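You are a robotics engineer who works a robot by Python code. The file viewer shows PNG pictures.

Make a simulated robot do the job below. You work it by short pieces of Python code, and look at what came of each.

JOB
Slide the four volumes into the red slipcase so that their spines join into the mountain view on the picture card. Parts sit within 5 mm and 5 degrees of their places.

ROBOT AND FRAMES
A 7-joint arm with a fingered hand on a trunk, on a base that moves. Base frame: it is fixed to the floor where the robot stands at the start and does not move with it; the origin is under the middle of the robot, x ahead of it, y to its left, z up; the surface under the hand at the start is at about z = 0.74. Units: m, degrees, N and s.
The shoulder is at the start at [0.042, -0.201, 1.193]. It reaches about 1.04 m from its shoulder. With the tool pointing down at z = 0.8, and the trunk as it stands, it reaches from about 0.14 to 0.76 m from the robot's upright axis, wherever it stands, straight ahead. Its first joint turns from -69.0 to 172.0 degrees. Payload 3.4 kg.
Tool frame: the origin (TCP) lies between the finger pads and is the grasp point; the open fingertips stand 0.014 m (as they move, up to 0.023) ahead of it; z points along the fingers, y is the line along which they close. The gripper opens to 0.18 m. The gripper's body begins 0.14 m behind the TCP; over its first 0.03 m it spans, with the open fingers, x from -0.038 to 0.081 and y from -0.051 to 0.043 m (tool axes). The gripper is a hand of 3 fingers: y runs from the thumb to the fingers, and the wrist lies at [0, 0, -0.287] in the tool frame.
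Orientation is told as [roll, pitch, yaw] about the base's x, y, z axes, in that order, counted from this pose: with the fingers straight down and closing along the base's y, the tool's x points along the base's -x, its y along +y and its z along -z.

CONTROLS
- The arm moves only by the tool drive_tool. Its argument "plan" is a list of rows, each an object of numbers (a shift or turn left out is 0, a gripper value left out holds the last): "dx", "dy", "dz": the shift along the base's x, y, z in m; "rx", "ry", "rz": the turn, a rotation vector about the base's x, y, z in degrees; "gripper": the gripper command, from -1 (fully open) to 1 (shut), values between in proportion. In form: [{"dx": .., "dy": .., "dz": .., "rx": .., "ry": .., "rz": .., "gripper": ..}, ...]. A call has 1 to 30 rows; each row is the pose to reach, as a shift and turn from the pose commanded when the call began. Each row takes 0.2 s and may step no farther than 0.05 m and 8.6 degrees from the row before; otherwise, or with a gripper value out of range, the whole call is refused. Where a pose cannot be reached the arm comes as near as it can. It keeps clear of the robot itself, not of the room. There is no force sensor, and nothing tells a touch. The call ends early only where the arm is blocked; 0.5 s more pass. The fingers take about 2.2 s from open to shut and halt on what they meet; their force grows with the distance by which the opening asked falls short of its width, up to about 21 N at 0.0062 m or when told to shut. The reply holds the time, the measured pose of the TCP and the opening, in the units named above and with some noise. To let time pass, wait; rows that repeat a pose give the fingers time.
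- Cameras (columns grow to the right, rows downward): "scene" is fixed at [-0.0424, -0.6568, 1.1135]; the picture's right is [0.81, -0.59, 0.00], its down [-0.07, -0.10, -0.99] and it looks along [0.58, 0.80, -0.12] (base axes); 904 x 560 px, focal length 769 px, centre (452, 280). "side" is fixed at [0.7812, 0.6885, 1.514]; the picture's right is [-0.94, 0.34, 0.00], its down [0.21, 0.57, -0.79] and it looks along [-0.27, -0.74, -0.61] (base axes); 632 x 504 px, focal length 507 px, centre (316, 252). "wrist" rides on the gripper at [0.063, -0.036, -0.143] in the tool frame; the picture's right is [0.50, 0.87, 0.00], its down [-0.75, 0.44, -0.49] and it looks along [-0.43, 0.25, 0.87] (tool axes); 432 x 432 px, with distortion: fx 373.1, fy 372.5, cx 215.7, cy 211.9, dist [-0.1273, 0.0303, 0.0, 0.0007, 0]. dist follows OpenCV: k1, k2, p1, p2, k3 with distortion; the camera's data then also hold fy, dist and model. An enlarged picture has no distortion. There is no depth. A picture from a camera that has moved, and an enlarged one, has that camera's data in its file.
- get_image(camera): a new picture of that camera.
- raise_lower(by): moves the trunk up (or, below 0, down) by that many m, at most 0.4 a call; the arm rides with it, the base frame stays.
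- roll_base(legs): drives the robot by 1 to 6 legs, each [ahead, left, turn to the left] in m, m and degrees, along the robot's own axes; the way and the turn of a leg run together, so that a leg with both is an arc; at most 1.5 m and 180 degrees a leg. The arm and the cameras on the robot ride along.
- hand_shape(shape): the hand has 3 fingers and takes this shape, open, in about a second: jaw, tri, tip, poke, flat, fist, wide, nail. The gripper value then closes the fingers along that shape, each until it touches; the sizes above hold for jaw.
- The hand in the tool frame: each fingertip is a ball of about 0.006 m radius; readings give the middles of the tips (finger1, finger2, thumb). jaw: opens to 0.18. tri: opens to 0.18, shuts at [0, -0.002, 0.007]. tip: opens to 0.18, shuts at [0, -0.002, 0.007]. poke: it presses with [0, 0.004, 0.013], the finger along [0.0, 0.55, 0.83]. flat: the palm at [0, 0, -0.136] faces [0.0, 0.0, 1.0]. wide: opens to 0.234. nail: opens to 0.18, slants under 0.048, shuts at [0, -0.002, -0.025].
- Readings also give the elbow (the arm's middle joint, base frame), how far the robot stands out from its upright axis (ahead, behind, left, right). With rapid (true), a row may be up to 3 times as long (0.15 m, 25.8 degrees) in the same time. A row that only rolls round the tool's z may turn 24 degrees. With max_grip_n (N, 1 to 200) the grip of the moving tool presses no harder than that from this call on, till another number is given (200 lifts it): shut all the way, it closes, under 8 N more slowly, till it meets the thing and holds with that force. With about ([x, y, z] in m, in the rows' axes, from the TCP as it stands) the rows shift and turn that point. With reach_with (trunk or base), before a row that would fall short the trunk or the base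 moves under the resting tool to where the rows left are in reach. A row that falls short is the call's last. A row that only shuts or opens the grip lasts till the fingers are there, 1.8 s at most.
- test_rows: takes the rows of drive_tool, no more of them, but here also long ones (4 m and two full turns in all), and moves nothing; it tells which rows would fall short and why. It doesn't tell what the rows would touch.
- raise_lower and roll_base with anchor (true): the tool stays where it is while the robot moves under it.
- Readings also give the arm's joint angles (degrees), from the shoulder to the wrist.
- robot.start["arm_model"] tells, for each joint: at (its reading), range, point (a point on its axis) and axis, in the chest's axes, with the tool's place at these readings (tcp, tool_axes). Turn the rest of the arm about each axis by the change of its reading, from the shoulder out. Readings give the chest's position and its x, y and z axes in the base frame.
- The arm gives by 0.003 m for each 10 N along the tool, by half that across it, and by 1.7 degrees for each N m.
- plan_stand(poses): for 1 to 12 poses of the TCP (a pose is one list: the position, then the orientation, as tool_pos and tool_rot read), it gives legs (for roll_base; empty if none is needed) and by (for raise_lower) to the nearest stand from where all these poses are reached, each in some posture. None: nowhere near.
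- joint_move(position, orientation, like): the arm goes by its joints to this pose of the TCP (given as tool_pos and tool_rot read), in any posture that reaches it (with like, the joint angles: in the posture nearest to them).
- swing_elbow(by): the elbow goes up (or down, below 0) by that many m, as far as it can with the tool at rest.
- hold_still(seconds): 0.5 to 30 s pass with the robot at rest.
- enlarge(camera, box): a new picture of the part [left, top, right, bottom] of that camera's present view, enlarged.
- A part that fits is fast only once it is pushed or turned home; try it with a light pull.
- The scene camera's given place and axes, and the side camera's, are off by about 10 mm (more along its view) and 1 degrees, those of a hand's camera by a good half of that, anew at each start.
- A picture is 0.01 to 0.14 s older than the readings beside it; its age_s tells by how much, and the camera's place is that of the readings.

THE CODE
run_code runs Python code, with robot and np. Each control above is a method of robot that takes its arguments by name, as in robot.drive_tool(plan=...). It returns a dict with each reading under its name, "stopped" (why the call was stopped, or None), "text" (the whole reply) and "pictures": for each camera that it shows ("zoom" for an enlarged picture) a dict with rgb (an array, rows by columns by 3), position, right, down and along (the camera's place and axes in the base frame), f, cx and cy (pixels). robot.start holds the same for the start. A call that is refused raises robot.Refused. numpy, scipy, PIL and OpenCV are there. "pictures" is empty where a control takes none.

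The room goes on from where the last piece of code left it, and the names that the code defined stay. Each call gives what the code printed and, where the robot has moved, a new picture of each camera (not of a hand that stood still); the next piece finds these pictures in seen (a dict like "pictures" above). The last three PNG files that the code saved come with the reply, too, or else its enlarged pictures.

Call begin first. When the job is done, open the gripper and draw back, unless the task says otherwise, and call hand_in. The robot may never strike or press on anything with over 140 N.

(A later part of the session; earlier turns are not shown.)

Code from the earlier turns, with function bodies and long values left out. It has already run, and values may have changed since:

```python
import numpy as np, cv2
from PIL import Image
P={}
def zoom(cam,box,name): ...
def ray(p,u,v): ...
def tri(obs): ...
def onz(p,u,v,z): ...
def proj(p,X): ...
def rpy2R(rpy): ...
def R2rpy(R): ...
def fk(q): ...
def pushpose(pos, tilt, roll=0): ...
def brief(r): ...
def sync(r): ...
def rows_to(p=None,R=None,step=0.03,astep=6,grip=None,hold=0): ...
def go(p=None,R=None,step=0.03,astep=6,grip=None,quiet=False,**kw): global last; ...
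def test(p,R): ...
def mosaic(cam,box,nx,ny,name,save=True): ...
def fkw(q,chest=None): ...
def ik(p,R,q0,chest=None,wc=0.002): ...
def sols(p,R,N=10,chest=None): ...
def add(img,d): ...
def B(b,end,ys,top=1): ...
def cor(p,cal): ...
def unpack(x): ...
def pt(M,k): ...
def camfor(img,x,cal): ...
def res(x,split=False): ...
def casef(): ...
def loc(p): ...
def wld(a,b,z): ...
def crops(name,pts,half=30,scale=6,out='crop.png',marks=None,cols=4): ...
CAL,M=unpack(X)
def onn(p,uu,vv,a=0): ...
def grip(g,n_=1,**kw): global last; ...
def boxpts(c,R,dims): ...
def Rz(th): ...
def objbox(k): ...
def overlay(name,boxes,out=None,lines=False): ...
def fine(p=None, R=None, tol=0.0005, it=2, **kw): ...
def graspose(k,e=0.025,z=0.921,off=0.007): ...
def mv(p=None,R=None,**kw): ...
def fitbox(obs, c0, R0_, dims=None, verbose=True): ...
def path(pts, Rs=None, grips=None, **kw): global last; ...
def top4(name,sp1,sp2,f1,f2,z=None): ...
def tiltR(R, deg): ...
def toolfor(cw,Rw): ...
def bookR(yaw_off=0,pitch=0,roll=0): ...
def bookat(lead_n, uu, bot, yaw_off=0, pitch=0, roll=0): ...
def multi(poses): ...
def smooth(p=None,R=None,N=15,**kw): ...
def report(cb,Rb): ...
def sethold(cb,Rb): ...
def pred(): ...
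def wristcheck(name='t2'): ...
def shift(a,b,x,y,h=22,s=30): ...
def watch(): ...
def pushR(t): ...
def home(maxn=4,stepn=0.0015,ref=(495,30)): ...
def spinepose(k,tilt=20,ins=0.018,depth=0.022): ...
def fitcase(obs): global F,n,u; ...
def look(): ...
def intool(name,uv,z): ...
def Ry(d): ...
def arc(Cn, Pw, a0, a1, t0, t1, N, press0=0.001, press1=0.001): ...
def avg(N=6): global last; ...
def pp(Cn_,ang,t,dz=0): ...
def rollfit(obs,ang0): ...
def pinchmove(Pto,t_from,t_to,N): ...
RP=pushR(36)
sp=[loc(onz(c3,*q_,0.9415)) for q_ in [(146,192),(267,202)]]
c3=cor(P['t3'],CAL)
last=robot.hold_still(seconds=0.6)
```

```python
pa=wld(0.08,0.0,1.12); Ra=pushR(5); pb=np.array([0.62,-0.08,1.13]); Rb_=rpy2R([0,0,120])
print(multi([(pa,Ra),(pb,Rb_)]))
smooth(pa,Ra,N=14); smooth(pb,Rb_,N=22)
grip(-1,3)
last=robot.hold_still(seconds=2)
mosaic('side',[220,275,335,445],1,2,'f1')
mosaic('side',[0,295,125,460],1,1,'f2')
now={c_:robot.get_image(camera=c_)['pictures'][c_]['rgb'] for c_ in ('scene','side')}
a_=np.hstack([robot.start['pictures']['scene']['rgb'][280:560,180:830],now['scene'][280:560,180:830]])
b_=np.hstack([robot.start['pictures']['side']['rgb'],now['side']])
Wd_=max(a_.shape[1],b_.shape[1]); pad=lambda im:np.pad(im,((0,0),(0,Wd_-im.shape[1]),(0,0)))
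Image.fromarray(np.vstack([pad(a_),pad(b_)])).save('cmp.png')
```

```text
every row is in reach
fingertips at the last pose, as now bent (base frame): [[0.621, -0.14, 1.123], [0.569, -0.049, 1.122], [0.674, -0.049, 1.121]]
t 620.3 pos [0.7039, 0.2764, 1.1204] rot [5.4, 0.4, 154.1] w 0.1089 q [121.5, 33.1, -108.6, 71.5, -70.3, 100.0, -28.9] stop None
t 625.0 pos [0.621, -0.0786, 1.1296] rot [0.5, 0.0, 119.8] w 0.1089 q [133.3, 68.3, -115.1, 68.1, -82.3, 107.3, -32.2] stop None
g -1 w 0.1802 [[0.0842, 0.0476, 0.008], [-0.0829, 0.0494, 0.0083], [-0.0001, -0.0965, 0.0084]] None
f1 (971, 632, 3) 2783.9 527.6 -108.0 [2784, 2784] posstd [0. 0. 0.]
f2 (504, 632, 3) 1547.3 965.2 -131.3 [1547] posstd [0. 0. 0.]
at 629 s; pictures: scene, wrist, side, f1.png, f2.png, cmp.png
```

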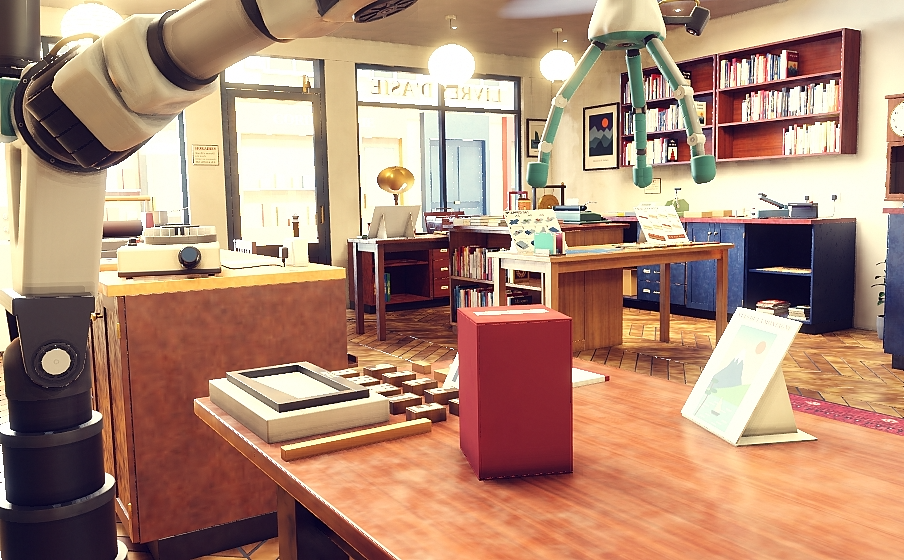

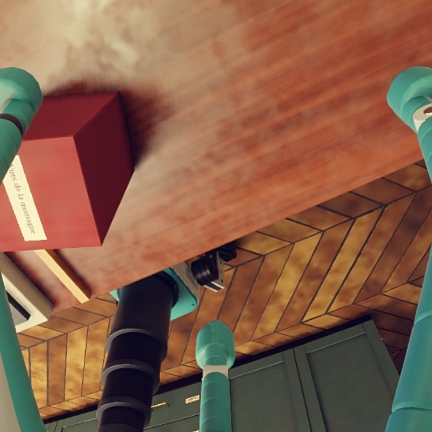

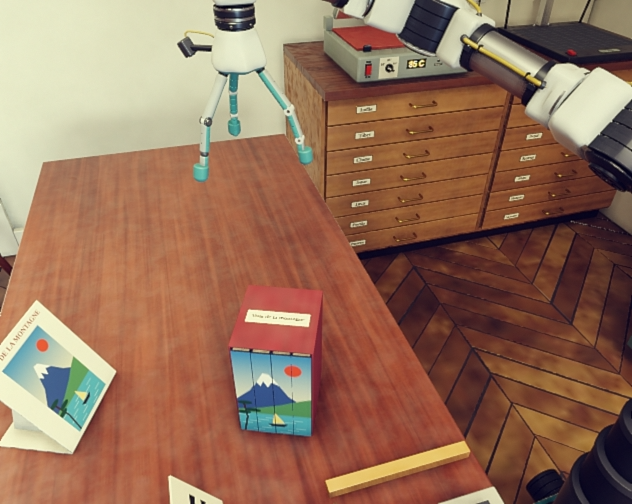

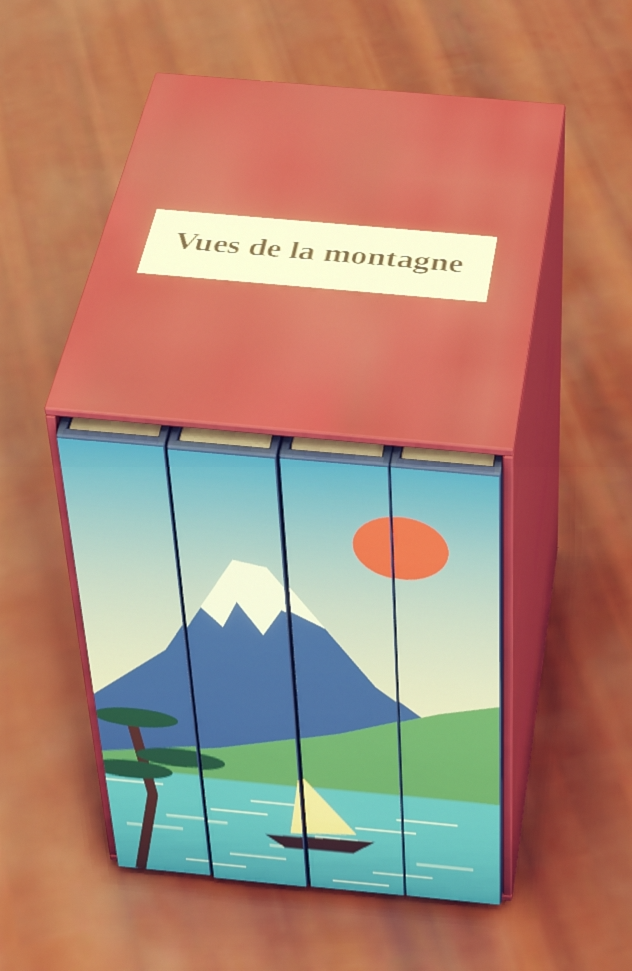

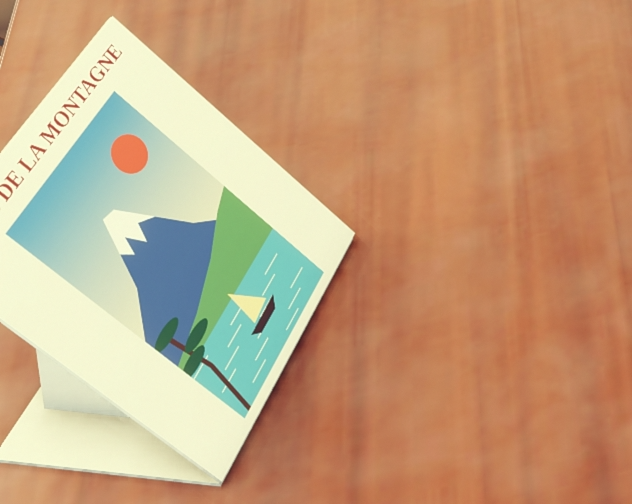

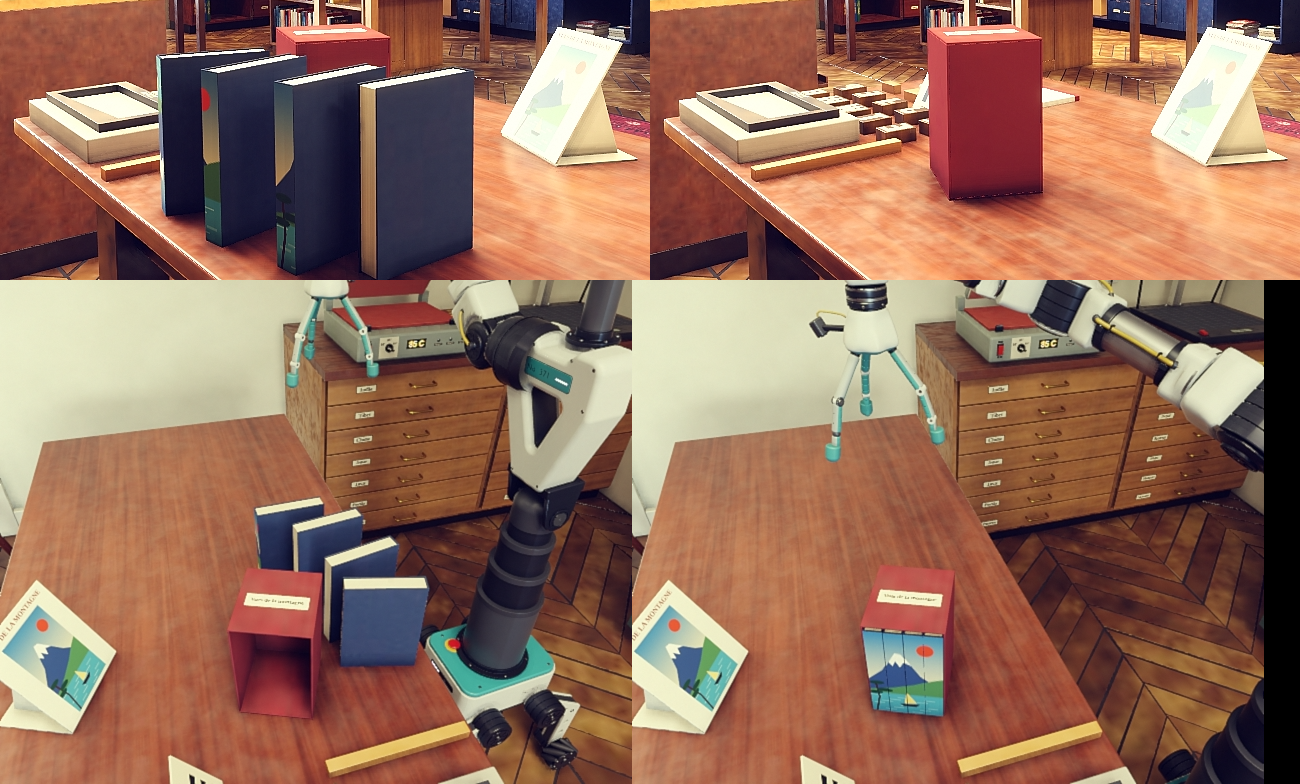

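```python
cf=cor(P['f1'],CAL)
A_=loc(onz(cf,45,410,0.9477)); B_=loc(onz(cf,514,451,0.9477)); print('case front',A_,B_)
for nm,top,bot in [('v1',[(58,435),(165,445)],[(119,866),(211,876)]),('v2',[(168,447),(277,457)],[(215,877),(307,885)]),('v3',[(281,458),(389,466)],[(311,886),(404,895)]),('v4',[(391,467),(501,475)],[(407,895),(500,904)])]:
    t_=np.mean([loc(onz(cf,*q_,0.9415)) for q_ in top],0); b_=np.mean([loc(onz(cf,*q_,0.743)) for q_ in bot],0)
    print(nm,'proud top/bottom mm',round((t_[0]-(A_[0]+B_[0])/2)*1e3,1),round((b_[0]-(A_[0]+B_[0])/2)*1e3,1),'u top/bottom mm',round(t_[1]*1e3,1),round(b_[1]*1e3,1))
```

```text
case front [-0.0027  0.064   0.9477] [-0.002  -0.0633  0.9477]
v1 proud top/bottom mm 2.8 3.4 u top/bottom mm 45.6 45.7
v2 proud top/bottom mm 3.7 3.7 u top/bottom mm 15.1 15.2
v3 proud top/bottom mm 3.9 3.8 u top/bottom mm -15.5 -15.2
v4 proud top/bottom mm 3.8 3.7 u top/bottom mm -45.4 -45.2
at 629 s; pictures: none, as the robot has not moved
```

Request:
hand_in()

```text
Handed in.
```

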